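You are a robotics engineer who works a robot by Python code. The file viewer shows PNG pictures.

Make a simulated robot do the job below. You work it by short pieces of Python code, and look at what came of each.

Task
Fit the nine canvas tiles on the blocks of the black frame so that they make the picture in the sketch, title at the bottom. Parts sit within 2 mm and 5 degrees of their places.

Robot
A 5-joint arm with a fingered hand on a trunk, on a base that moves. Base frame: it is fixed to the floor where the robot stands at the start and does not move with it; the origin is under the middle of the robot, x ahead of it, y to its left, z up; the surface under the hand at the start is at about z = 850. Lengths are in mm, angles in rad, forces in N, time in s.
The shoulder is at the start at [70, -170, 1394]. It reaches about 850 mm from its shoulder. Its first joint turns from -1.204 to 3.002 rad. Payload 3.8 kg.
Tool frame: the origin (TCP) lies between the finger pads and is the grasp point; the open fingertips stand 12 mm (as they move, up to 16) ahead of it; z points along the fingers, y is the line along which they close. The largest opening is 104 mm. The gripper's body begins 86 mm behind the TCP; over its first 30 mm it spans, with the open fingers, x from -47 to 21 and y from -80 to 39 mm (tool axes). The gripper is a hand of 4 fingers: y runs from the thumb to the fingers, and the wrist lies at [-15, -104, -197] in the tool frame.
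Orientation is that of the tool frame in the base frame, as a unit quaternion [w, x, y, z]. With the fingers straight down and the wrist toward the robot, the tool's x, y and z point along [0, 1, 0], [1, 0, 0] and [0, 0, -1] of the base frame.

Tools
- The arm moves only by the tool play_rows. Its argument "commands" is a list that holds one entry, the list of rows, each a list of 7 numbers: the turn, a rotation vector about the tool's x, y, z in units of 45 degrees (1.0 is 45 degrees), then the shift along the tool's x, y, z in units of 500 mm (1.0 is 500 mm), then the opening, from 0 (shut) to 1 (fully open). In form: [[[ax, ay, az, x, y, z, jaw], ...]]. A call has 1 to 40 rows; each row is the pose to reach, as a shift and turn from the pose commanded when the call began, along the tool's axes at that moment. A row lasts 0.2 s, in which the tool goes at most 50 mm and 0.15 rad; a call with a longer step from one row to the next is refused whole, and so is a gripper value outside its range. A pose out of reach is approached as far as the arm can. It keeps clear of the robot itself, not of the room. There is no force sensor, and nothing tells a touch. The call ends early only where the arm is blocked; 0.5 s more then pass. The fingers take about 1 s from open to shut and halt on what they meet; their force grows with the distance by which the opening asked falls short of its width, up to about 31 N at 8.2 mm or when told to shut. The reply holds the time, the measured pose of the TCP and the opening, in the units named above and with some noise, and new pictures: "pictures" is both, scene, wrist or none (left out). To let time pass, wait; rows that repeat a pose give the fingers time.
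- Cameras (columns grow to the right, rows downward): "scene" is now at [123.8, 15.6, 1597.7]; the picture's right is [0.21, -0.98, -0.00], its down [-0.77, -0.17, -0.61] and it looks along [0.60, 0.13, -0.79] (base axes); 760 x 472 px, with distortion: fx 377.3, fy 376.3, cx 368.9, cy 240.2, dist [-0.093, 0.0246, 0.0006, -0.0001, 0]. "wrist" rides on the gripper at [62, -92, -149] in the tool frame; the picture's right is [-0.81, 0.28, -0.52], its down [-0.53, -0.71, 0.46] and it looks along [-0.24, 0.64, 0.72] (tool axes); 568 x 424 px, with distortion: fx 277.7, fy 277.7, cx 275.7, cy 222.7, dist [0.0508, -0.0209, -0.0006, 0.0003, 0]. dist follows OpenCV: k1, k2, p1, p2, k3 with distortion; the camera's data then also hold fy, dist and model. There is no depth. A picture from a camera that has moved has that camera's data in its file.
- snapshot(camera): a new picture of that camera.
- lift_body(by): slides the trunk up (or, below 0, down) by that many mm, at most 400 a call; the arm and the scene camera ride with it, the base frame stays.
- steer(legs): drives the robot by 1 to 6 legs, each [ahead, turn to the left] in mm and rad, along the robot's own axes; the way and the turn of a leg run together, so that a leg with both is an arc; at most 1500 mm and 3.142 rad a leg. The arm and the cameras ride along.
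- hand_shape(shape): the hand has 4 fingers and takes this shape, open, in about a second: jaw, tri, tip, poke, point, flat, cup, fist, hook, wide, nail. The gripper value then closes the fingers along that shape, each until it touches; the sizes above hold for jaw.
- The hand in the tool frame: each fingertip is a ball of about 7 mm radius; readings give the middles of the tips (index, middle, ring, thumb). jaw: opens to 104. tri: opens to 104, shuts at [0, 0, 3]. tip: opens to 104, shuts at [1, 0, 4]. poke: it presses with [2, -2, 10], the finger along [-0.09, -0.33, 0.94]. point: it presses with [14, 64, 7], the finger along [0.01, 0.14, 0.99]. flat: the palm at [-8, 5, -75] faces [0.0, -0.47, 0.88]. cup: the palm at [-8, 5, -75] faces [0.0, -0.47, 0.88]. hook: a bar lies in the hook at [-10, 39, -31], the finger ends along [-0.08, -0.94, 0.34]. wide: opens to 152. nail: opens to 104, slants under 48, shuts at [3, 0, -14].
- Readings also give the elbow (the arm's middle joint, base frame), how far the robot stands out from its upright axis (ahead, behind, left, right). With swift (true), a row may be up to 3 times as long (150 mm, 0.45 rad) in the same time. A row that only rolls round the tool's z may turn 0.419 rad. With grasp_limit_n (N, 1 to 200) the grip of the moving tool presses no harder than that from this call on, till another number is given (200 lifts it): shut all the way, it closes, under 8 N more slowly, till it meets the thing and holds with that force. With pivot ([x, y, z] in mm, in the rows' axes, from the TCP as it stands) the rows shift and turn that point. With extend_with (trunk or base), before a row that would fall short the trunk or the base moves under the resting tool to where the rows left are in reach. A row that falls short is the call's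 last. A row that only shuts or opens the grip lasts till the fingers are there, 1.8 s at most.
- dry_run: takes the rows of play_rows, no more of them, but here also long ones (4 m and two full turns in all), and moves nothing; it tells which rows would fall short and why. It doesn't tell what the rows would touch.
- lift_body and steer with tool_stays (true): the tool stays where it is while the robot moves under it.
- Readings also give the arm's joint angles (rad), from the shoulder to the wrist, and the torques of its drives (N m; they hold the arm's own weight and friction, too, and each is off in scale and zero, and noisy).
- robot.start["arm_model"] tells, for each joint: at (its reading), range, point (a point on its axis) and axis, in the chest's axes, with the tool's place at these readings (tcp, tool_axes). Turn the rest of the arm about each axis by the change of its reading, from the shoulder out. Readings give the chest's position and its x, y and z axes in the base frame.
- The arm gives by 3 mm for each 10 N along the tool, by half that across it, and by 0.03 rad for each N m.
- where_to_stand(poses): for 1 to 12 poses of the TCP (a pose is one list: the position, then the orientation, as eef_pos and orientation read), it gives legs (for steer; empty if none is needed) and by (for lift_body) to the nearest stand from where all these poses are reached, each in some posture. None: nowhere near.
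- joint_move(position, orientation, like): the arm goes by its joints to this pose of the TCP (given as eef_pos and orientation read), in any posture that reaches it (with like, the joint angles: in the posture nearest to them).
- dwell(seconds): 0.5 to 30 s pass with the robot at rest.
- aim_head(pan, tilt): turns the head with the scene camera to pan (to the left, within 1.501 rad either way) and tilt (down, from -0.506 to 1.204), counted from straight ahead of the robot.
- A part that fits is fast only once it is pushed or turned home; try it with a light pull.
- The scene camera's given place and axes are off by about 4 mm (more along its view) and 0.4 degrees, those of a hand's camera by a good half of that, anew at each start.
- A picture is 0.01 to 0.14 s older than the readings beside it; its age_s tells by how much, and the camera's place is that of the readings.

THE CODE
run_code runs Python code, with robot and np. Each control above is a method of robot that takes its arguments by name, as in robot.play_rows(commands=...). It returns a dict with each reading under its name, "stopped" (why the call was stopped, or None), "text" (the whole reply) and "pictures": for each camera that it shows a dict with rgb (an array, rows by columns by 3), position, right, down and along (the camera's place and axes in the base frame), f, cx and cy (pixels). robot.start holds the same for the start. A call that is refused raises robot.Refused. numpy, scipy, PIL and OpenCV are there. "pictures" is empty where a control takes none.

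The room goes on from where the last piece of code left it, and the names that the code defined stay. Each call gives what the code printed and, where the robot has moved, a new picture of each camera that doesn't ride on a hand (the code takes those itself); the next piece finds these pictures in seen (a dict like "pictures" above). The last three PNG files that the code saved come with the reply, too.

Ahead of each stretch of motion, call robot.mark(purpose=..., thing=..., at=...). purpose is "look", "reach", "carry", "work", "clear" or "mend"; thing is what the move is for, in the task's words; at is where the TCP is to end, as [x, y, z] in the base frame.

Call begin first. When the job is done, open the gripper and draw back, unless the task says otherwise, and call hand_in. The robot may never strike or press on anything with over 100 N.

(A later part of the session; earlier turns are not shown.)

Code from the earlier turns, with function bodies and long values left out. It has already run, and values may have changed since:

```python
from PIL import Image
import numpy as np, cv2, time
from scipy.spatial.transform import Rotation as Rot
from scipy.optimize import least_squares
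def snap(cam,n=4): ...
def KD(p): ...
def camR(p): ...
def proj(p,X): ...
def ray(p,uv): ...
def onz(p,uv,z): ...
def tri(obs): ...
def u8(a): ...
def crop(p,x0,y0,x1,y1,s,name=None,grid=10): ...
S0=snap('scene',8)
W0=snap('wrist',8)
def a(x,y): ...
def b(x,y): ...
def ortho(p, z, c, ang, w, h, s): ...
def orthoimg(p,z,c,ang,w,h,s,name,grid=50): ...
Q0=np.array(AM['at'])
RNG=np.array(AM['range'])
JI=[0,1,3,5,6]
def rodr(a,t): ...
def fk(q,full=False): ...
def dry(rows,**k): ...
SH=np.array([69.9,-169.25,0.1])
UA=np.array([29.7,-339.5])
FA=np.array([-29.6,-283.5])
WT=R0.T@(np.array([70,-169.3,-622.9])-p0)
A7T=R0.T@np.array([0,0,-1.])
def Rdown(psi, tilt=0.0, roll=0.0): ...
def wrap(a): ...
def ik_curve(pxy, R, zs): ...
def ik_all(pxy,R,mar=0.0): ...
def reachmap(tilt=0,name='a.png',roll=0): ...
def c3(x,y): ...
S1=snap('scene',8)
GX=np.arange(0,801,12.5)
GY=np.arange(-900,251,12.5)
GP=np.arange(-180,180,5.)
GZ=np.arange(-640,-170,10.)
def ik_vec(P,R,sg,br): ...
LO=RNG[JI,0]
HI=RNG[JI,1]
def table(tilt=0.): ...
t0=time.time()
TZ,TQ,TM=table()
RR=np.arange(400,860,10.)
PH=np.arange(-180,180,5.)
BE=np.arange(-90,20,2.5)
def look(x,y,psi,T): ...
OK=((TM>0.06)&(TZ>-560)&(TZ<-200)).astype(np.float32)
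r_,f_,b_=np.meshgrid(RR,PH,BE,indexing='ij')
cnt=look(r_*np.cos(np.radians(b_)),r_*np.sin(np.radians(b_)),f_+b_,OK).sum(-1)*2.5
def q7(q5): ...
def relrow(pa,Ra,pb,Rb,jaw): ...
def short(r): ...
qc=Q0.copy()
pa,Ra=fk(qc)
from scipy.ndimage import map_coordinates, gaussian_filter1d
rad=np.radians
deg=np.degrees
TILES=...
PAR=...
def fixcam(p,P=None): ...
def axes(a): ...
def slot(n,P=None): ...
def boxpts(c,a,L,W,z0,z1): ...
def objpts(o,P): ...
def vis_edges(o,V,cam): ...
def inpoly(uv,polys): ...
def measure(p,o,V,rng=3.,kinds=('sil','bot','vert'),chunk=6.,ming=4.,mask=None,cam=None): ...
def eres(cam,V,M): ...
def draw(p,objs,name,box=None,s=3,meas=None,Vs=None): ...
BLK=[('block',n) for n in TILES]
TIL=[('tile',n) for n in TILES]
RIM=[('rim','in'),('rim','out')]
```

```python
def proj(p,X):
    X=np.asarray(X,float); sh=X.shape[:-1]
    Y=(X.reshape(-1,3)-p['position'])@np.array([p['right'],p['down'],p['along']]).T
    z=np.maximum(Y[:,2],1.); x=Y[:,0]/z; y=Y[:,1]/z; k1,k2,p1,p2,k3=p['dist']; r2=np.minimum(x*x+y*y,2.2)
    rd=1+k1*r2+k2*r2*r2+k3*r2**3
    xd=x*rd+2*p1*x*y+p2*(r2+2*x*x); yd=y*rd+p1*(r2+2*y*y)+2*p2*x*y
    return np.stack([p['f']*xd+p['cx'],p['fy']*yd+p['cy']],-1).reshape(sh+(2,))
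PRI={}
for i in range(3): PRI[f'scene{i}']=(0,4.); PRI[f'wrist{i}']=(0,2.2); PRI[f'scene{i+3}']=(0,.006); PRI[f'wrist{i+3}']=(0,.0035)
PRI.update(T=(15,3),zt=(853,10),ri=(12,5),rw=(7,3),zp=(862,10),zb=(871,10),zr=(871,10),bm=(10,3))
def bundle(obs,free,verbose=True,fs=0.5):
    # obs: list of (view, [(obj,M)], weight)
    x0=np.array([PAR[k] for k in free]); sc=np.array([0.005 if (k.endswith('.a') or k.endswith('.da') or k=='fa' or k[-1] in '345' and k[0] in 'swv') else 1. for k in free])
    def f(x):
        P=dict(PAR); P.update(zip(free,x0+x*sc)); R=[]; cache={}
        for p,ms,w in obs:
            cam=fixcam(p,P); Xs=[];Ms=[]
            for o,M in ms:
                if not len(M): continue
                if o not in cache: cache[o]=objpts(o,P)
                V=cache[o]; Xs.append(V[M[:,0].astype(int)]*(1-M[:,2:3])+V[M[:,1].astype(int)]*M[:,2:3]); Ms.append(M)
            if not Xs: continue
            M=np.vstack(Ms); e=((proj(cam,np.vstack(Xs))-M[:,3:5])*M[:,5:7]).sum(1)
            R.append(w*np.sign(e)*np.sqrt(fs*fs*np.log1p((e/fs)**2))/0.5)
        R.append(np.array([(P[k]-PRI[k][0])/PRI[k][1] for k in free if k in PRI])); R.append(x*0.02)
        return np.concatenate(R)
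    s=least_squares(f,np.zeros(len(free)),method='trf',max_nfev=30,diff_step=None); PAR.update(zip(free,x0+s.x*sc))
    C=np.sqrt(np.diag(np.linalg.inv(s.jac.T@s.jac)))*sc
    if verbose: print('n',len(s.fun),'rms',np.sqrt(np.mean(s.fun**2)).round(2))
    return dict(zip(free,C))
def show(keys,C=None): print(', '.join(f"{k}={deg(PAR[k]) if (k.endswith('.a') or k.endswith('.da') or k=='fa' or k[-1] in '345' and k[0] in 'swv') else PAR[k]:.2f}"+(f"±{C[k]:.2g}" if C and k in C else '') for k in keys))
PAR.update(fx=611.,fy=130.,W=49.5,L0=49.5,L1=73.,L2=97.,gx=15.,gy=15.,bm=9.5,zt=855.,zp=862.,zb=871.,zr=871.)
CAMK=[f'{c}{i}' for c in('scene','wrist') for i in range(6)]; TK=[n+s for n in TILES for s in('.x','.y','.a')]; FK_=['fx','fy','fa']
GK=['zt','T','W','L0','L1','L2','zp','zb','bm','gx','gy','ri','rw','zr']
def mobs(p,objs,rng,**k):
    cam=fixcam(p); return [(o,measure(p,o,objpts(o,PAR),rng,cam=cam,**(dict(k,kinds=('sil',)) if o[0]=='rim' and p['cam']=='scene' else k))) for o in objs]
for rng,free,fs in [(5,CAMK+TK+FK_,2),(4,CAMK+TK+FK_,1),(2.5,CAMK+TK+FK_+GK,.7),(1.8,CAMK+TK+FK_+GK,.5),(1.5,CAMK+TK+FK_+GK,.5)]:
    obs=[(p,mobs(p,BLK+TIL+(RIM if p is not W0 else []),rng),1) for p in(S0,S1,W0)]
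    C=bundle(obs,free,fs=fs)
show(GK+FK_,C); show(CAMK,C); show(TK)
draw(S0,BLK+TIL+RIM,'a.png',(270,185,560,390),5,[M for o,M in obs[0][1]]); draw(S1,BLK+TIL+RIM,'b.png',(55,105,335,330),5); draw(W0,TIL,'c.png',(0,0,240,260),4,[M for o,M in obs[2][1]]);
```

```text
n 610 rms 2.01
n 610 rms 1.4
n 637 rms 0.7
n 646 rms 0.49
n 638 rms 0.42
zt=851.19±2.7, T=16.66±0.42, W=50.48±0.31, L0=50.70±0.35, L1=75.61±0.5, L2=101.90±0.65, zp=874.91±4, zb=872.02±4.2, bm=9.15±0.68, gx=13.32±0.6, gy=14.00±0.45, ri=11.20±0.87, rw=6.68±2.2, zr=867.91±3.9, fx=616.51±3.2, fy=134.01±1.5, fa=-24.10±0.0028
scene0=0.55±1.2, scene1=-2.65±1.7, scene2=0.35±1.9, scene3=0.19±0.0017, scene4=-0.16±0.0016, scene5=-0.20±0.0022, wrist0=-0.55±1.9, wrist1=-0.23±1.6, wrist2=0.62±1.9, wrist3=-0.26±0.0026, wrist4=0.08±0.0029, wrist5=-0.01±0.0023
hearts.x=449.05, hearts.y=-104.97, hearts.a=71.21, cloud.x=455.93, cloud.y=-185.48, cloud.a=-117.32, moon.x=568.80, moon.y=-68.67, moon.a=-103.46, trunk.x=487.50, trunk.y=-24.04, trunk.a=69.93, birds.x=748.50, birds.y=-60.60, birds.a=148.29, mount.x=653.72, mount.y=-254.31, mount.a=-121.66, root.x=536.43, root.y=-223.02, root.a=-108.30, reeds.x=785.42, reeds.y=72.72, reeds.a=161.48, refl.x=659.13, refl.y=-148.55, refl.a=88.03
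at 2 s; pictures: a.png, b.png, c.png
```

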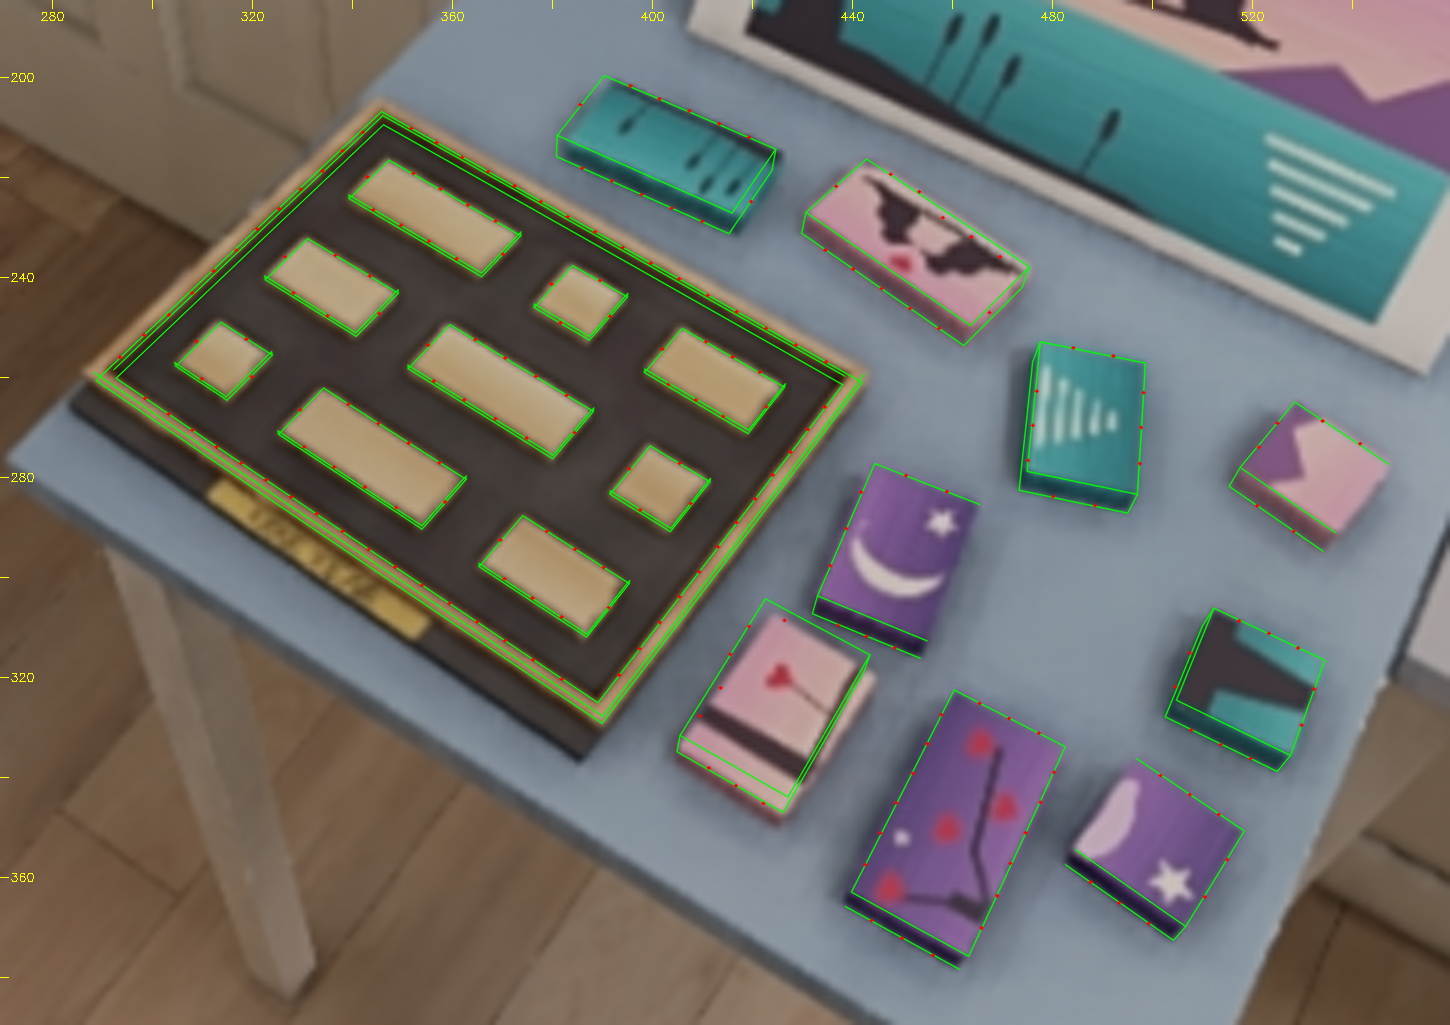

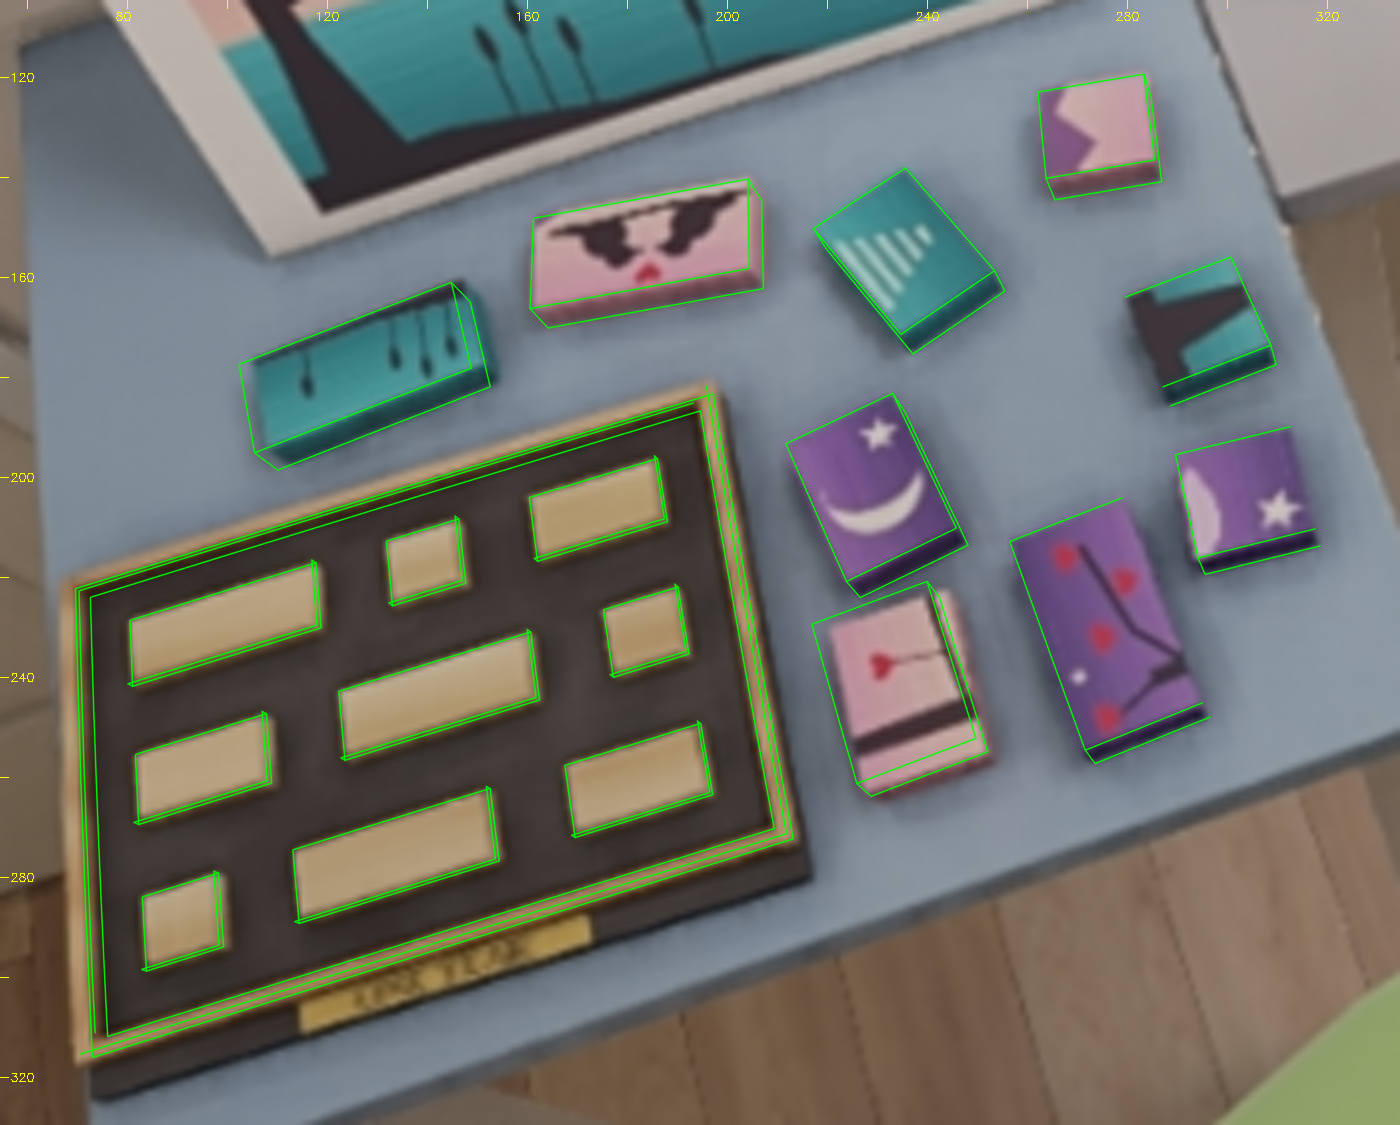

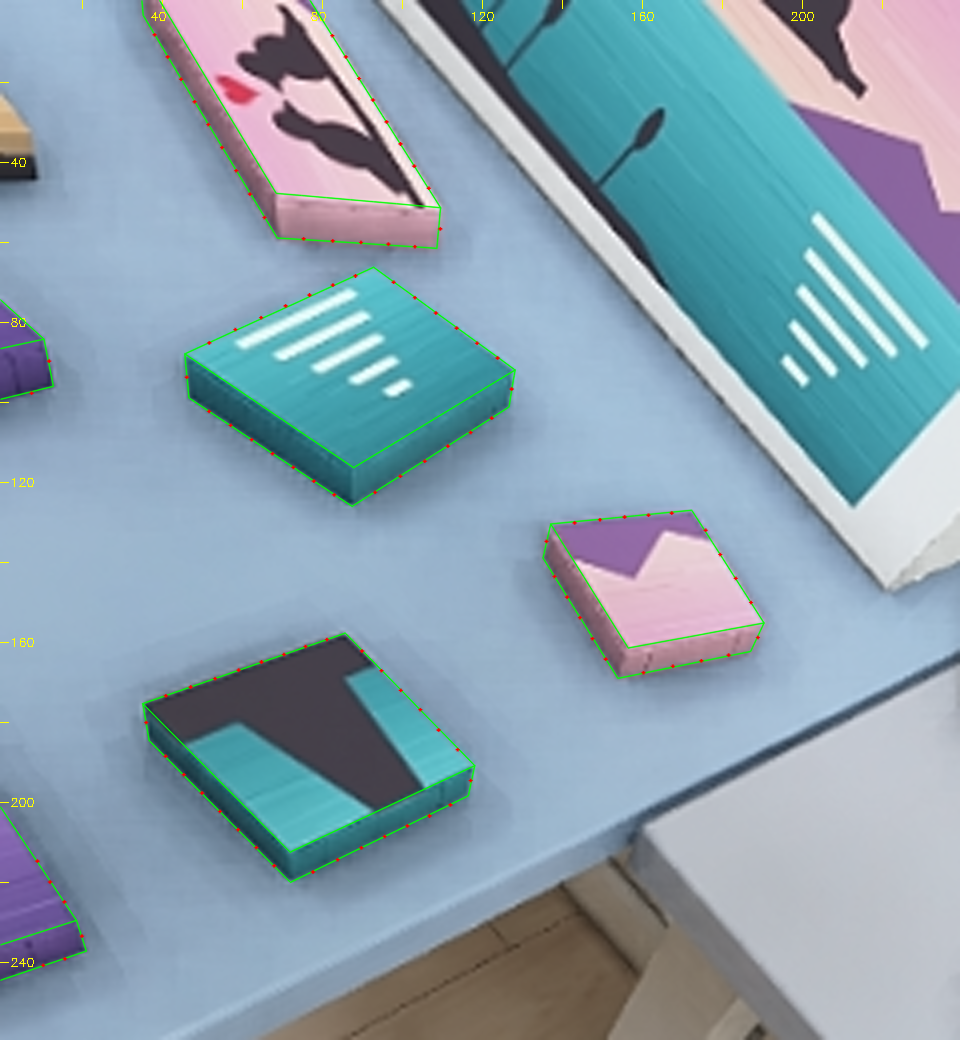

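```python
PAR.update({'trunk.x':482.,'trunk.y':-29.,'trunk.a':rad(68),'reeds.x':783.,'reeds.y':67.,'moon.a':rad(-101),'cloud.a':rad(-120)})
PAR.update(W=50.,L0=50.,L1=75.,L2=100.,T=16.,gx=14.,gy=14.,zp=861.,zb=869.,zr=869.,bm=9.5,ri=14.,rw=8.,fx=618.,fy=134.)
PRI.update(zp=(861,1.5),zb=(869,2),zr=(869,2),W=(50,.3),L0=(50,.3),L1=(75,.4),L2=(100,.5),T=(16,.5),zt=(851,3))
for rng,free,fs in [(2.5,CAMK+TK+FK_,1),(1.8,CAMK+TK+FK_+GK,.5),(1.5,CAMK+TK+FK_+GK,.5)]:
    obs=[(p,mobs(p,BLK+TIL+(RIM if p is not W0 else []),rng),1) for p in(S0,S1,W0)]
    C=bundle(obs,free,fs=fs)
show(GK+FK_,C); show(CAMK,C); show(TK)
draw(S0,BLK+TIL+RIM,'a.png',(270,185,560,390),5); crop(W0,200,130,420,410,5,'b.png'); crop(S1,330,0,480,130,9,'c.png');
```

```text
n 624 rms 1.23
n 651 rms 0.59
n 628 rms 0.41
zt=853.40±1.8, T=16.59±0.3, W=50.08±0.18, L0=50.16±0.2, L1=75.04±0.28, L2=100.63±0.36, zp=862.10±1.4, zb=868.85±1.6, bm=11.21±0.54, gx=14.71±0.42, gy=14.55±0.32, ri=14.84±0.68, rw=6.41±1.7, zr=867.75±1.5, fx=619.85±1.7, fy=136.34±1.4, fa=-24.12±0.0028
scene0=1.57±1.1, scene1=-2.39±1.6, scene2=2.47±1.7, scene3=0.08±0.0017, scene4=-0.25±0.0015, scene5=-0.17±0.0022, wrist0=-2.92±1.7, wrist1=0.06±1.6, wrist2=-0.55±1.5, wrist3=-0.23±0.0026, wrist4=-0.05±0.0028, wrist5=0.03±0.0023
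hearts.x=446.37, hearts.y=-103.88, hearts.a=71.24, cloud.x=453.14, cloud.y=-183.91, cloud.a=-116.78, moon.x=565.33, moon.y=-67.75, moon.a=-103.45, trunk.x=483.38, trunk.y=-27.69, trunk.a=66.67, birds.x=743.61, birds.y=-59.84, birds.a=148.27, mount.x=649.43, mount.y=-252.08, mount.a=-121.65, root.x=533.17, root.y=-221.09, root.a=-108.30, reeds.x=778.63, reeds.y=67.16, reeds.a=161.46, refl.x=654.95, refl.y=-147.08, refl.a=88.04
at 2 s; pictures: a.png, b.png, c.png
```

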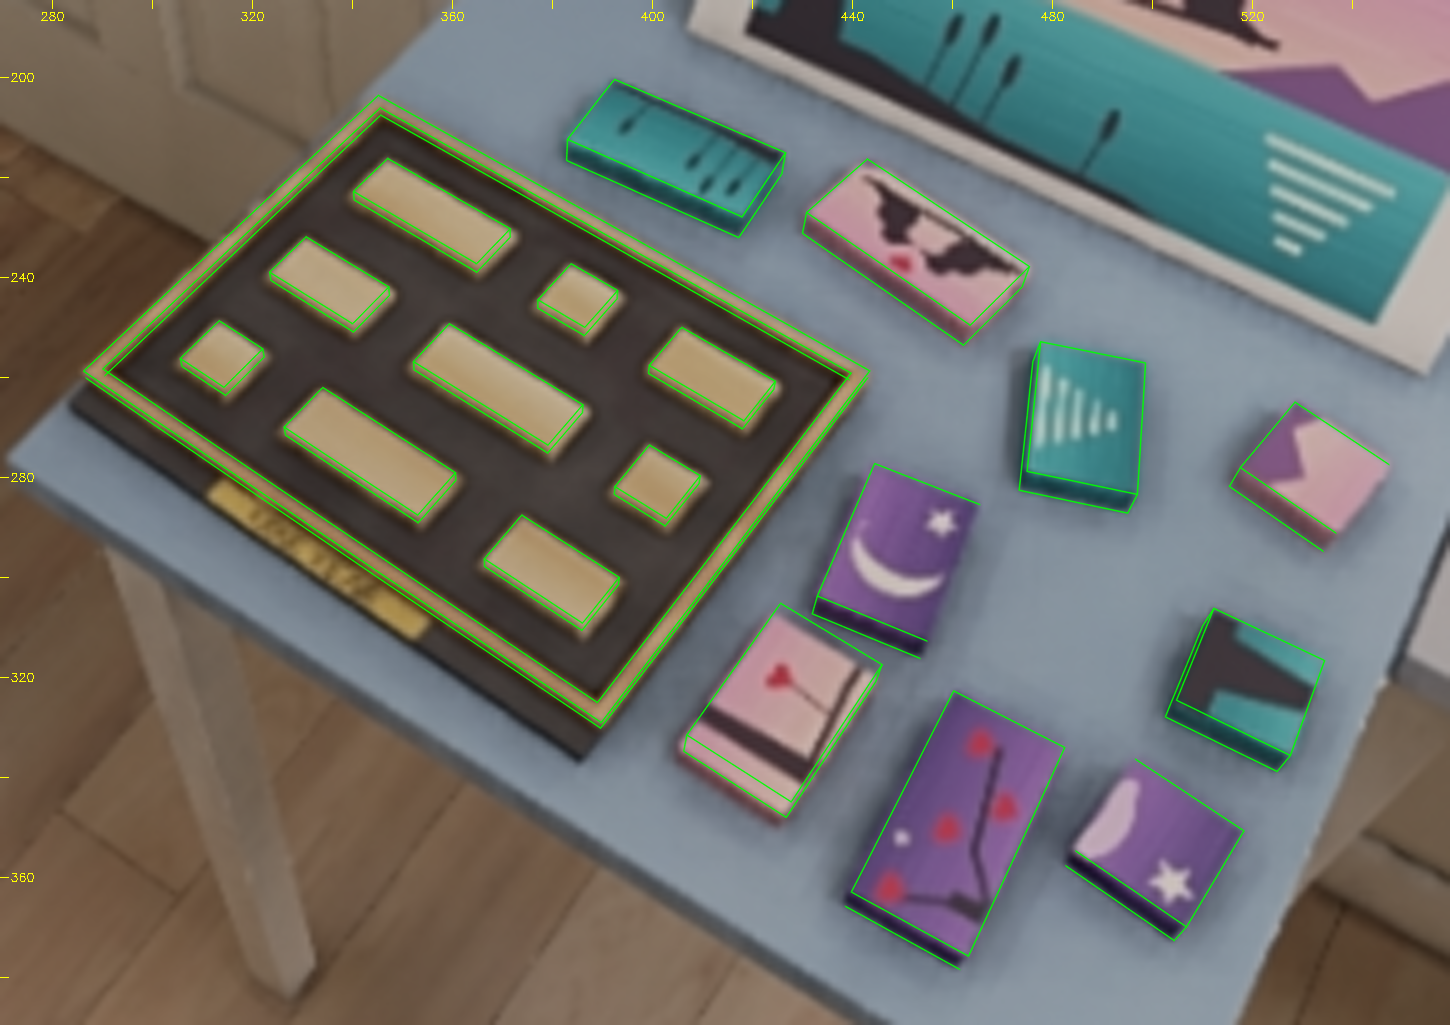

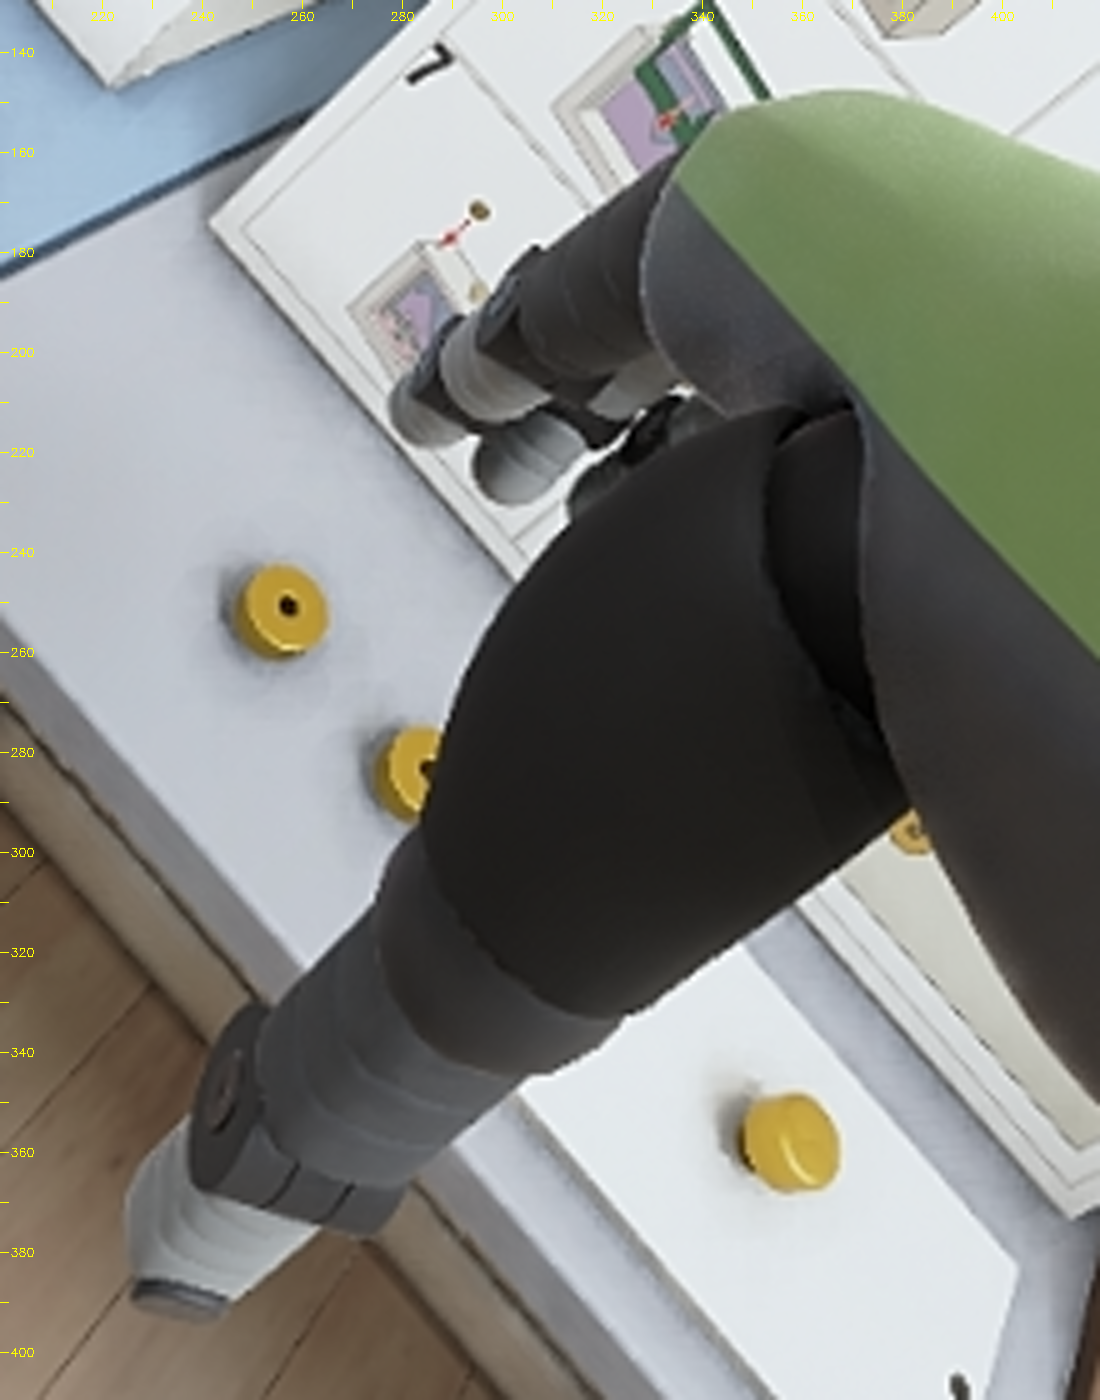

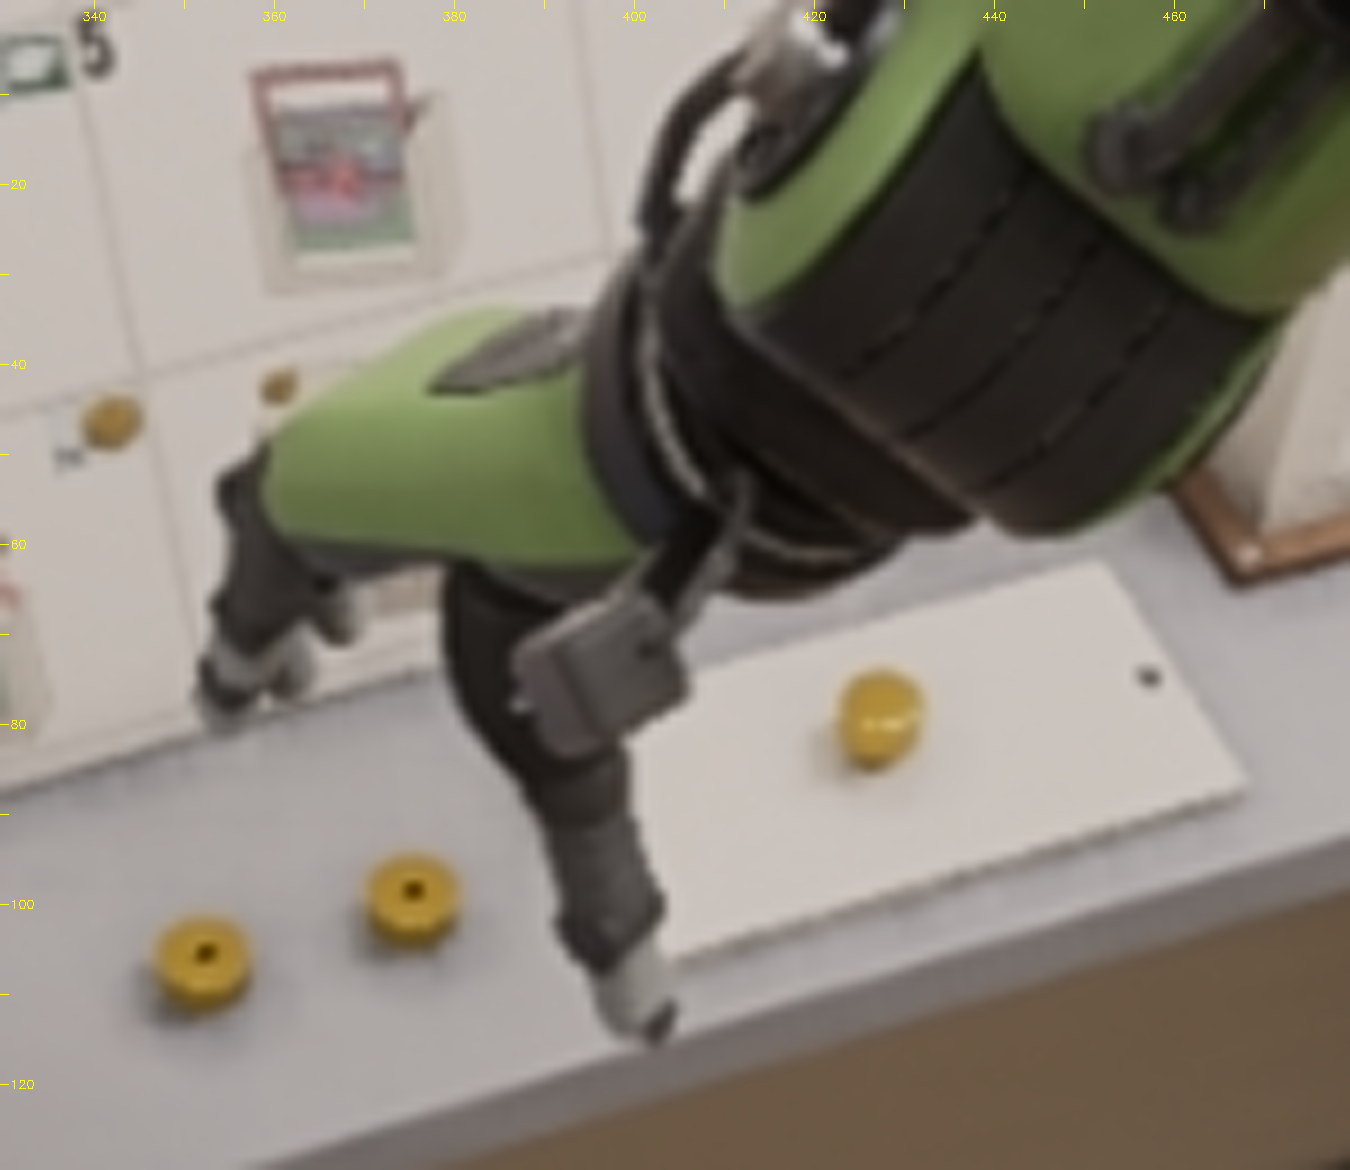

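```python
from scipy.ndimage import distance_transform_edt
PAR.update({'trunk.x':479.,'trunk.y':-26.,'trunk.a':rad(67.5)})
FAM=(TQ[...,1]>1.3)
def edt(m):
    mm=np.concatenate([m[-8:],m,m[:8]]); return distance_transform_edt(mm,sampling=(25,12.5,12.5))[8:-8]
okk=(TM>0.04)&(TZ>-560)&(TZ<-195)
DA=edt(okk&FAM&(TQ[...,2]<2.42)); DB=edt(okk&~FAM&(TQ[...,1]>0.15))
TA_=rad(-21.3); tr,tf=[v[:2] for v in axes(TA_)]
def uv2xy(u,v): return np.asarray(u)[...,None]*tr+np.asarray(v)[...,None]*tf
def rectd(u,v,u0,u1,v0,v1): return np.hypot(np.maximum(np.maximum(u0-u,u-u1),0),np.maximum(np.maximum(v0-v,v-v1),0))
def baseclear(x,y):
    u=x*tr[0]+y*tr[1]; v=x*tf[0]+y*tf[1]
    return np.minimum.reduce([rectd(u,v,-510,68,367,990)-300,rectd(u,v,10,56,400,445)-370,rectd(u,v,-465,-420,400,445)-370,rectd(u,v,68,2000,635,990)-330])
U,V,TH=np.meshgrid(np.arange(-900,551,50.),np.arange(-180,301,40.),np.arange(-60,141,7.5),indexing='ij')
XY=uv2xy(U.ravel(),V.ravel()); B=np.c_[XY,rad(TH.ravel())]; B=B[baseclear(B[:,0],B[:,1])>=0]
def inrobot(B,xy,psi):
    d=np.asarray(xy)[:2]-B[...,:2]; c,s=np.cos(B[...,2]),np.sin(B[...,2]); return c*d[...,0]+s*d[...,1],-s*d[...,0]+c*d[...,1],wrap(psi-B[...,2])
def opcost(B,xy,psi):
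    x,y,p=inrobot(B,xy,psi); a_=look(x,y,deg(p),DA); b_=look(x,y,deg(p),DB)
    return np.where(a_>=35,np.maximum(0,70-a_)*0.04,np.where(b_>=24,4+np.maximum(0,50-b_)*0.06,np.inf))
def oppose(n,k,place):
    return (slot(n)[:2],PAR['fa']+k*np.pi/2) if place else (np.array([PAR[n+'.x'],PAR[n+'.y']]),PAR[n+'.a']+k*np.pi/2)
OC={(n,k,pl):opcost(B,*oppose(n,k,pl)) for n in TILES for k in range(4) for pl in(0,1)}
use=np.any([np.isfinite(v) for v in OC.values()],0); B=B[use]; OC={k:v[use] for k,v in OC.items()}; print(len(B))
for n in TILES: print(n,[(int((OC[n,k,0]<4).sum()),int(np.isfinite(OC[n,k,0]).sum()),'|',int((OC[n,k,1]<4).sum()),int(np.isfinite(OC[n,k,1]).sum())) for k in range(4)])
def movecost(A,Bb):
    dx=Bb[None,:,0]-A[:,None,0]; dy=Bb[None,:,1]-A[:,None,1]; dt=wrap(Bb[None,:,2]-A[:,None,2]); d=np.hypot(dx,dy)
    al=wrap(2*(np.arctan2(dy,dx)-A[:,None,2]))/2; best=np.full(d.shape,np.inf)
    for a_ in(al,al-np.sign(al)*np.pi):
        one=np.abs(d*np.sin(a_-dt/2))<15
        c=np.minimum.reduce([np.where(one,2+np.abs(dt)/.5,np.inf),3.5+(np.abs(2*a_-dt)+2*np.abs(dt-a_))/.5,3.5+(np.abs(2*a_-dt)+2*np.abs(a_))/.5,5+(np.abs(a_)+np.abs(dt-a_))/.5])
        best=np.minimum(best,c)
    best+=d/200; best[(d<1)&(np.abs(dt)<1e-3)]=0; return best.astype(np.float32)
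MC=movecost(B,B); print(MC.shape)
```

```text
2531
hearts [(475, 585, '|', 112, 245), (56, 63, '|', 308, 399), (0, 76, '|', 0, 1), (189, 385, '|', 0, 58)]
cloud [(0, 58, '|', 143, 295), (118, 297, '|', 317, 415), (467, 599, '|', 0, 2), (60, 65, '|', 0, 67)]
moon [(0, 104, '|', 151, 331), (175, 358, '|', 331, 449), (435, 553, '|', 0, 0), (5, 5, '|', 0, 80)]
trunk [(470, 601, '|', 118, 287), (62, 76, '|', 420, 542), (0, 79, '|', 0, 1), (216, 426, '|', 0, 60)]
birds [(0, 0, '|', 179, 379), (0, 39, '|', 427, 549), (44, 134, '|', 0, 3), (128, 172, '|', 0, 75)]
mount [(0, 23, '|', 200, 407), (0, 95, '|', 440, 575), (259, 332, '|', 5, 11), (14, 14, '|', 0, 90)]
root [(0, 74, '|', 104, 277), (91, 245, '|', 451, 571), (399, 518, '|', 6, 6), (16, 16, '|', 0, 44)]
reeds [(0, 1, '|', 187, 372), (0, 61, '|', 441, 558), (113, 196, '|', 6, 8), (97, 122, '|', 0, 63)]
refl [(180, 234, '|', 237, 443), (0, 0, '|', 449, 575), (0, 75, '|', 23, 29), (119, 215, '|', 0, 75)]
(2531, 2531)
at 2 s; pictures: none, as the robot has not moved
```

```python
NM=list(TILES)
def tdim(n): return PAR['L%d'%TILES[n][0]],PAR['W']
def rdist(pt,c,a,L,W):
    r,f=axes(a); d=np.asarray(pt)[:2]-np.asarray(c)[:2]; return float(rectd(d@r[:2],d@f[:2],-L/2,L/2,-W/2,W/2))
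def tips2d(n,k,place,extra):
    c,psi=oppose(n,k,place); h=tdim(n)[0 if k%2 else 1]/2+7.5+extra; y=np.array([np.cos(psi),np.sin(psi)]); x=np.array([-y[1],y[0]])
    return [c-h*y],[c+h*y+x*e for e in((8,-8,-26) )]
BLKP={};NB={}
for n in NM:
    for k in range(4):
        th,fi=tips2d(n,k,0,4); BLKP[n,k]=[m for m in NM if m!=n and min(rdist(t,(PAR[m+'.x'],PAR[m+'.y']),PAR[m+'.a'],*tdim(m)) for t in th+fi)<9.5]
        th,fi=tips2d(n,k,1,1); NB[n,k]=[[m for m in NM if m!=n and min(rdist(t,slot(m),PAR['fa'],*tdim(m)) for t in ts)<8] for ts in(th,fi)]
print({k:v for k,v in BLKP.items() if v})
def plan(start,done=(),ban=()):
    todo=[n for n in NM if n not in done]; N=len(todo); V0=movecost(np.array([start]),B)[0]
    IDX={k:np.nonzero(np.isfinite(v))[0] for k,v in OC.items()}
    val={0:None}; back={}
    for S in sorted(range(2**N),key=lambda s:bin(s).count('1')):
        if S not in val: continue
        if S==0: A=V0; arg=np.full(len(B),-1)
        else:
            fin=np.nonzero(val[S]<val[S].min()+14)[0]; Mx=val[S][fin,None]+MC[fin]; A=Mx.min(0); arg=fin[Mx.argmin(0)]
        have=set(done)|{todo[i] for i in range(N) if S>>i&1}
        for i,n in enumerate(todo):
            if S>>i&1: continue
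            for k in range(4):
                a_,b_=IDX[n,k,0],IDX[n,k,1]
                if not len(a_) or not len(b_) or (n,k) in ban or any(m not in have for m in BLKP[n,k]): continue
                t,f=[any(m in have for m in l) for l in NB[n,k]]; pen=3*t+4*f+30*(t and f)+(3 if k%2 and TILES[n][0]==2 else 0)
                Mx=(A[a_]+OC[n,k,0][a_])[:,None]+MC[np.ix_(a_,b_)]; j=Mx.argmin(0); c=Mx.min(0)+OC[n,k,1][b_]+pen
                S2=S|1<<i
                if S2 not in val: val[S2]=np.full(len(B),np.inf); back[S2]=np.zeros((len(B),4),int)
                w=c<val[S2][b_]; val[S2][b_[w]]=c[w]; back[S2][b_[w]]=np.c_[np.full(w.sum(),i),np.full(w.sum(),k),a_[j[w]],arg[a_[j[w]]]]
    S=2**N-1; b=int(val[S].argmin()); print('cost',val[S][b]); out=[]
    while S:
        i,k,a_,pb=back[S][b]; out.append((todo[i],int(k),B[a_],B[b])); S&=~(1<<i); b=pb
    return out[::-1]
def showplan(PL,done=()):
    have=set(done)
    for n,k,b0,b1 in PL:
        s=f'{n:7s}k{k} nb{[[m for m in l if m in have] for l in NB[n,k]]}'; have.add(n)
        for pl,b in((0,b0),(1,b1)):
            x,y,p=inrobot(b,*oppose(n,k,pl)); s+=f"\n     {'place' if pl else 'pick '} u,v,th=({b[:2]@tr:.0f},{b[:2]@tf:.0f},{deg(b[2]):.0f}) in robot ({x:.0f},{y:.0f},{deg(p):.0f}) A{look(x,y,deg(p),DA):.0f} B{look(x,y,deg(p),DB):.0f} z{look(x,y,deg(p),TZ):.0f}"
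        print(s)
t0=time.time(); PL=plan((0,0,0)); print(time.time()-t0); showplan(PL)
```

```text
{('hearts', 2): ['cloud'], ('moon', 3): ['trunk'], ('trunk', 1): ['moon'], ('trunk', 3): ['moon']}
cost 80.2274168388837
23.479552507400513
refl   k0 nb[[], []]
     pick  u,v,th=(0,-20,53) in robot (288,-628,36) A77 B0 z-396
     place u,v,th=(-550,20,-7) in robot (358,-381,-17) A53 B0 z-404
cloud  k1 nb[[], []]
     pick  u,v,th=(-550,20,-7) in robot (323,-653,-19) A72 B0 z-443
     place u,v,th=(-550,20,0) in robot (455,-407,66) A56 B0 z-309
moon   k1 nb[[], ['cloud']]
     pick  u,v,th=(-550,20,0) in robot (347,-573,-13) A67 B0 z-453
     place u,v,th=(-550,20,0) in robot (424,-477,66) A61 B0 z-326
root   k1 nb[[], []]
     pick  u,v,th=(-550,20,0) in robot (315,-726,-18) A72 B0 z-390
     place u,v,th=(0,-20,60) in robot (526,-414,6) A90 B0 z-316
reeds  k2 nb[[], []]
     pick  u,v,th=(0,-20,60) in robot (451,-661,-79) A0 B25 z-536
     place u,v,th=(0,-20,60) in robot (437,-423,96) A38 B0 z-294
birds  k3 nb[[], []]
     pick  u,v,th=(0,-20,60) in robot (323,-694,-2) A68 B0 z-383
     place u,v,th=(0,-20,60) in robot (419,-490,-174) A0 B25 z-524
mount  k1 nb[[], ['birds']]
     pick  u,v,th=(250,-60,53) in robot (452,-657,-84) A0 B35 z-520
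     place u,v,th=(150,-20,53) in robot (535,-410,13) A56 B0 z-282
hearts k0 nb[[], []]
     pick  u,v,th=(150,-20,53) in robot (339,-395,19) A68 B0 z-452
     place u,v,th=(100,-20,75) in robot (455,-670,-99) A0 B35 z-443
trunk  k1 nb[['birds'], []]
     pick  u,v,th=(100,-20,45) in robot (420,-335,113) A35 B0 z-306
     place u,v,th=(50,-20,68) in robot (504,-542,-2) A80 B0 z-330
at 2 s; pictures: none, as the robot has not moved
```

```python
def opcost(B,xy,psi,pl):
    x,y,p=inrobot(B,xy,psi); a_=look(x,y,deg(p),DA); b_=look(x,y,deg(p),DB)
    return np.where(a_>=35,np.maximum(0,65-a_)*(0.1 if pl else .05),np.where(b_>=24,(12 if pl else 6)+np.maximum(0,45-b_)*0.2,np.inf))
OC={(n,k,pl):opcost(B,*oppose(n,k,pl),pl) for n in TILES for k in range(4) for pl in(0,1)}
PL=plan((0,0,0)); showplan(PL)
for n,k in [('birds',0),('birds',1),('birds',2),('birds',3),('reeds',0),('reeds',1),('reeds',2),('reeds',3),('mount',1),('mount',2)]:
    s=''
    for pl in(0,1):
        x,y,p=inrobot(B,*oppose(n,k,pl)); a_=look(x,y,deg(p),DA); b_=look(x,y,deg(p),DB); s+=f' | A{a_.max():.0f} B{b_.max():.0f}'
    print(n,k,s)
```

```text
cost 92.59402584105118
refl   k0 nb[[], []]
     pick  u,v,th=(0,-20,53) in robot (288,-628,36) A77 B0 z-396
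     place u,v,th=(-550,20,-7) in robot (358,-381,-17) A53 B0 z-404
cloud  k1 nb[[], []]
     pick  u,v,th=(-550,20,-7) in robot (323,-653,-19) A72 B0 z-443
     place u,v,th=(-550,20,0) in robot (455,-407,66) A56 B0 z-309
moon   k1 nb[[], ['cloud']]
     pick  u,v,th=(-550,20,0) in robot (347,-573,-13) A67 B0 z-453
     place u,v,th=(-550,20,0) in robot (424,-477,66) A61 B0 z-326
root   k1 nb[[], []]
     pick  u,v,th=(-550,20,0) in robot (315,-726,-18) A72 B0 z-390
     place u,v,th=(-400,-140,38) in robot (365,-491,28) A127 B0 z-430
hearts k0 nb[[], []]
     pick  u,v,th=(-350,-180,15) in robot (342,-605,56) A52 B0 z-339
     place u,v,th=(-750,140,-7) in robot (366,-423,-17) A62 B0 z-430
reeds  k2 nb[[], []]
     pick  u,v,th=(-750,140,-7) in robot (448,-527,-11) A77 B0 z-388
     place u,v,th=(-50,20,53) in robot (429,-338,103) A40 B0 z-303
birds  k1 nb[[], []]
     pick  u,v,th=(-50,20,53) in robot (352,-621,-174) A0 B25 z-439
     place u,v,th=(-50,20,53) in robot (420,-406,13) A146 B0 z-390
mount  k1 nb[[], ['birds']]
     pick  u,v,th=(300,-20,53) in robot (489,-604,-84) A0 B45 z-469
     place u,v,th=(150,20,53) in robot (524,-371,13) A67 B0 z-291
trunk  k1 nb[['birds'], []]
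     pick  u,v,th=(150,20,53) in robot (409,-335,105) A35 B0 z-324
     place u,v,th=(100,20,75) in robot (483,-569,-9) A75 B0 z-345
birds 0  | A0 B0 | A146 B64
birds 1  | A0 B47 | A146 B71
birds 2  | A95 B62 | A28 B25
birds 3  | A126 B67 | A0 B52
reeds 0  | A0 B28 | A146 B57
reeds 1  | A12 B52 | A146 B75
reeds 2  | A128 B57 | A45 B25
reeds 3  | A126 B67 | A0 B52
mount 1  | A25 B52 | A146 B62
mount 2  | A133 B61 | A52 B28
at 2 s; pictures: none, as the robot has not moved
```

```python
# boards
def board(p,bl,br,tl,trr,z):
    A,Bq=onz(p,[bl,br],z); w=np.linalg.norm(A-Bq)
    zz=min(np.arange(900,1400,2.),key=lambda h:abs(np.linalg.norm(np.subtract(*onz(p,[tl,trr],h)))-w)); T=onz(p,[tl,trr],zz); return np.array([A,Bq,T[1],T[0]])
SK=board(fixcam(S0),c3(517,458),c3(1033,698),c3(650,75),c3(1262,292),853); print(SK.round(0))
c0=onz(fixcam(S0),[(578,273),(700,327)],850); print('box board foot',c0.round(0), tri([(fixcam(S0),(648,155)),(fixcam(W0),(402,16))]))
LOG=[]; ST={}
def upd(r,tag=''):
    ST.update({k:v for k,v in r.items() if k not in('pictures','text')}); LOG.append((tag,dict(ST)))
    ST['q']=np.array(r['joint angles']); ST['Rc']=np.array(r['chest axes']).T; U_,_,V_=np.linalg.svd(ST['Rc']); ST['Rc']=U_@V_; ST['pc']=np.array(r['chest position'])
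    ST['b']=np.array([ST['pc'][0],ST['pc'][1],np.arctan2(ST['Rc'][1,0],ST['Rc'][0,0])])
    o=r['orientation']; ST['Re']=Rot.from_quat([o[1],o[2],o[3],o[0]]).as_matrix(); ST['pe']=np.array(r['eef_pos'])
    print(f"[{tag}] t={r['t']} stop={r['stopped']} eef={r['eef_pos']} yaw={deg(np.arctan2(ST['Re'][1,1],ST['Re'][0,1])):.2f} zax={ST['Re'][:2,2].round(4)} gap={r['finger_gap']} chest={r['chest position']} th={deg(ST['b'][2]):.2f} odo={r['robot x, y, heading']} q={ST['q'][JI]} tq={np.array(r['joint torques'])[JI]}")
    return r
upd(robot.start,'start')
def ik_near(pxy,R,q0,zt=None,wz=0.):
    def f(x):
        p,Rr=fk(q7(x)); return np.r_[p[:2]-pxy,Rot.from_matrix(Rr@R.T).as_rotvec()*400,(p[2]-(zt or 0))*wz,(x-q0[JI])*1e-3]
    s=least_squares(f,np.clip(q0[JI],LO+1e-3,HI-1e-3),bounds=(LO,HI)); return q7(s.x),np.abs(s.fun[:5]).max()
def ik_world(b,xy,psi,fam=None):
    x,y,p=inrobot(np.asarray(b,float),xy,psi); s=[u for u in ik_all((float(x),float(y)),Rdown(float(p))) if -600<u[0]<-170 and (fam is None or (u[1][1]>1.3)==(fam=='A'))]
    if not s: return None
    z,q,m=max(s,key=lambda u:u[2]); return q
def Rz(t): return rodr(np.array([0,0,1.]),t)
HP=np.array([[0,45,8,9],[-28,45,4,9],[0,-45,8,9],[6,60,-35,14],[-28,60,-35,14],[-10,30,-85,35],[-10,-50,-80,35],[62,-92,-149,32],[-15,-104,-197,55],[50,0,14,8],[-50,0,14,8]],float)
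def spheres(q,b,zc):
    p,R,pts,_=fk(q,True); S=[np.c_[p+HP[:,:3]@R.T,HP[:,3]]]
    S.append(np.array([np.r_[pts[2]*t+pts[3]*(1-t),65] for t in(.25,.5,.75,1)])); S=np.vstack(S)
    S[:,:3]=S[:,:3]@Rz(b[2]).T+[b[0],b[1],zc]; return S
def quadd(X,Q):
    e1=Q[1]-Q[0]; L=np.linalg.norm(e1); e1=e1/L; e2=Q[3]-Q[0]; e2=e2-e1*(e2@e1); H=np.linalg.norm(e2); e2/=H; d=X-Q[0]
    return np.hypot(rectd(d@e1,d@e2,0,L,0,H),d@np.cross(e1,e2))
def clear(states):
    S=np.vstack([spheres(*s) for s in states])
    return dict(sketch=(quadd(S[:,:3],SK)-S[:,3]).min().round(0),box=(quadd(S[:,:3],BX)-S[:,3]).min().round(0),low=(S[:,2]-S[:,3]).min().round(0),base=min(float(baseclear(s[1][0],s[1][1])) for s in states).__round__(0))
def legpath(b,legs,n=12):
    out=[np.array(b,float)]
    for d,t in legs:
        for i in range(n):
            x,y,h=out[-1]; dt=t/n; ch=d/n*np.sinc(dt/2/np.pi); out.append(np.array([x+ch*np.cos(h+dt/2),y+ch*np.sin(h+dt/2),h+dt]))
    return out
def jpath(qs,vmm=42.,vrad=0.13,nmin=2):
    # smooth timing along a polyline of joint vectors
    qs=np.array(qs); tt=np.linspace(0,len(qs)-1,60*(len(qs)-1)+1)
    if len(qs)>2:
        from scipy.interpolate import CubicSpline
        D=CubicSpline(np.arange(len(qs)),qs,bc_type='natural')(tt)
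    else: D=qs[0]+tt[:,None]*(qs[1]-qs[0])
    F=[fk(q) for q in D]; ds=[max(np.linalg.norm(F[i+1][0]-F[i][0])/vmm,np.linalg.norm(Rot.from_matrix(F[i][1].T@F[i+1][1]).as_rotvec())/vrad,np.abs(D[i+1]-D[i]).max()/0.2)+1e-9 for i in range(len(D)-1)]
    s=np.r_[0,np.cumsum(ds)]; n=nmin
    while True:
        w=np.minimum(np.minimum(np.arange(1,n+1),np.arange(n,0,-1))/2.5,1)
        if w.sum()>=s[-1]: break
        n+=1
    c=np.cumsum(w)/w.sum()*s[-1]; return [np.array([np.interp(v,s,D[:,j]) for j in range(7)]) for v in c]
def rows_of(path,q0,jaw0,jaw1):
    pa,Ra=fk(q0); n=len(path); return [relrow(pa,Ra,*fk(q),jaw0+(jaw1-jaw0)*min(1,(i+1)/n*1.3)) for i,q in enumerate(path)]
e=(c0[1]-c0[0]); e/=np.linalg.norm(e); X,_=tri([(fixcam(S0),(648,155)),(fixcam(W0),(402,16))]); BX=np.array([c0[0],c0[0]+e*450,X+e*450,X])
xy,psi=oppose('refl',0,0)
for th in (35,40,45,50,55):
    b=np.array([0,0,rad(th)]); q=ik_world(b,xy,psi,'A'); x,y,p=inrobot(b,xy,psi)
    if q is None: continue
    print(th,q[JI].round(2),fk(q)[0].round(0),look(x,y,deg(p),DA),clear([(ST['q'],bb,1393) for bb in legpath(ST['b'],[(0,b[2])])]+[(qq,b,1393) for qq in jpath([ST['q'],q])]),len(jpath([ST['q'],q])))
```

```text
[[ 881.   76.  853.]
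 [ 729. -315.  853.]
 [ 864. -369. 1114.]
 [1019.   22. 1114.]]
box board foot [[ 701. -371.  850.]
 [ 610. -638.  850.]] (array([ 832.71574069, -418.34454342, 1116.08537934]), [np.float64(1.2915782662268758), np.float64(1.291578266226728)])
[start] t=0.0 stop=None eef=[464.1, -402.5, 1027.9] yaw=0.00 zax=[0. 0.] gap=103.6 chest=[-1.2, 0.1, 1393.4] th=0.00 odo=[0.6, 1.9, -0.009] q=[-0.925  2.054  1.888 -0.318  2.054] tq=[ 9.83  7.98 -0.42 -0.33  0.07]
35 [-0.89  2.    1.23  0.9   1.25] [ 452. -496. -298.] 43.30127018922193 {'sketch': np.float64(172.0), 'box': np.float64(186.0), 'low': np.float64(1006.0), 'base': 30.0} 9
40 [-0.95  1.87  1.19  0.87  1.18] [ 407. -534. -343.] 58.63019699779287 {'sketch': np.float64(154.0), 'box': np.float64(185.0), 'low': np.float64(1000.0), 'base': 30.0} 9
45 [-0.99  1.75  1.13  0.87  1.13] [ 359. -567. -377.] 82.915619758885 {'sketch': np.float64(138.0), 'box': np.float64(186.0), 'low': np.float64(985.0), 'base': 30.0} 8
50 [-1.01  1.63  1.06  0.89  1.08] [ 308. -596. -403.] 82.915619758885 {'sketch': np.float64(125.0), 'box': np.float64(185.0), 'low': np.float64(966.0), 'base': 30.0} 8
55 [-1.03  1.52  0.98  0.93  1.04] [ 255. -621. -424.] 67.3145600891813 {'sketch': np.float64(115.0), 'box': np.float64(178.0), 'low': np.float64(947.0), 'base': 30.0} 10
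at 2 s; pictures: none, as the robot has not moved
```

```python
JAW=1.0
def arm(qs,jaw=None,tag='arm',**k):
    global JAW
    jaw=JAW if jaw is None else jaw
    path=jpath([ST['q']]+list(qs),**k); rows=rows_of(path,ST['q'],JAW,jaw)
    d=dry(rows)['text']
    if not d.startswith('every row'): raise RuntimeError(d)
    r=robot.play_rows(commands=[rows],pictures='none'); JAW=jaw; return upd(r,f'{tag} {len(rows)}')
VIEWS=[]
def view(cam,n=4):
    p=snap(cam,n); p['st']=dict(ST); p['vid']=len(VIEWS); VIEWS.append(p); return p
robot.mark(purpose='reach',thing='canvas tile with the reflection',at=[655,-147,873])
upd(robot.steer(legs=[[0,0.785]]),'turn')
r=upd(robot.hand_shape(shape='tri'),'shape'); print(r['fingertips'])
q=ik_world(ST['b'],xy,psi,'A'); print(clear([(qq,ST['b'],ST['pc'][2]) for qq in jpath([ST['q'],q])]))
r=arm([q],0.62); print(r['fingertips'],q[JI].round(3),r['stands out'])
upd(robot.aim_head(pan=-0.75,tilt=0.85),'head')
W1=view('wrist'); S2=view('scene')
draw(W1,TIL+BLK,'a.png',s=2.5); draw(S2,TIL+BLK,'b.png',s=2);
```

```text
[turn] t=4.2 stop=None eef=[612.5, 42.0, 1029.1] yaw=44.72 zax=[-0.0018  0.0008] gap=103.6 chest=[-1.1, -0.4, 1393.4] th=44.85 odo=[-2.6, -0.7, 0.783] q=[-0.925  2.054  1.888 -0.318  2.056] tq=[10.48  6.86 -0.76 -0.31 -0.05]
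[shape] t=5.1 stop=None eef=[612.6, 41.9, 1029.2] yaw=44.72 zax=[-0.0018  0.0008] gap=102.1 chest=[-1.0, 0.2, 1393.4] th=44.80 odo=[-2.6, -0.7, 0.781] q=[-0.925  2.054  1.888 -0.318  2.054] tq=[ 9.53  7.41 -0.87 -0.3   0.07]
[[8.8, 58.0, 3.8], [-9.7, 59.0, 4.7], [-24.8, -7.3, -49.9], [0.3, -59.7, 2.0]]
{'sketch': np.float64(139.0), 'box': np.float64(200.0), 'low': np.float64(987.0), 'base': 31.0}
[arm 8] t=7.9 stop=None eef=[656.5, -146.0, 1018.8] yaw=87.94 zax=[0.    0.002] gap=63.7 chest=[-1.0, 0.2, 1393.4] th=44.81 odo=[-2.6, -0.7, 0.781] q=[-0.983  1.756  1.129  0.874  1.133] tq=[ 6.81 10.16 -2.14  0.16  0.07]
[[9.3, 39.5, 4.3], [-9.1, 38.5, 3.8], [-25.3, -6.9, -54.4], [0.8, -40.6, 2.9]] [-0.984  1.756  1.126  0.878  1.13 ] [425.0, 272.0, 309.0, 704.0]
[head] t=9.1 stop=None eef=[656.5, -145.8, 1018.9] yaw=87.94 zax=[0.    0.002] gap=63.7 chest=[-1.0, 0.2, 1393.4] th=44.81 odo=[-2.6, -0.7, 0.781] q=[-0.981  1.756  1.129  0.874  1.133] tq=[ 6.13  8.91 -2.56  0.26 -0.02]
at 9 s; pictures: scene, a.png, b.png
```

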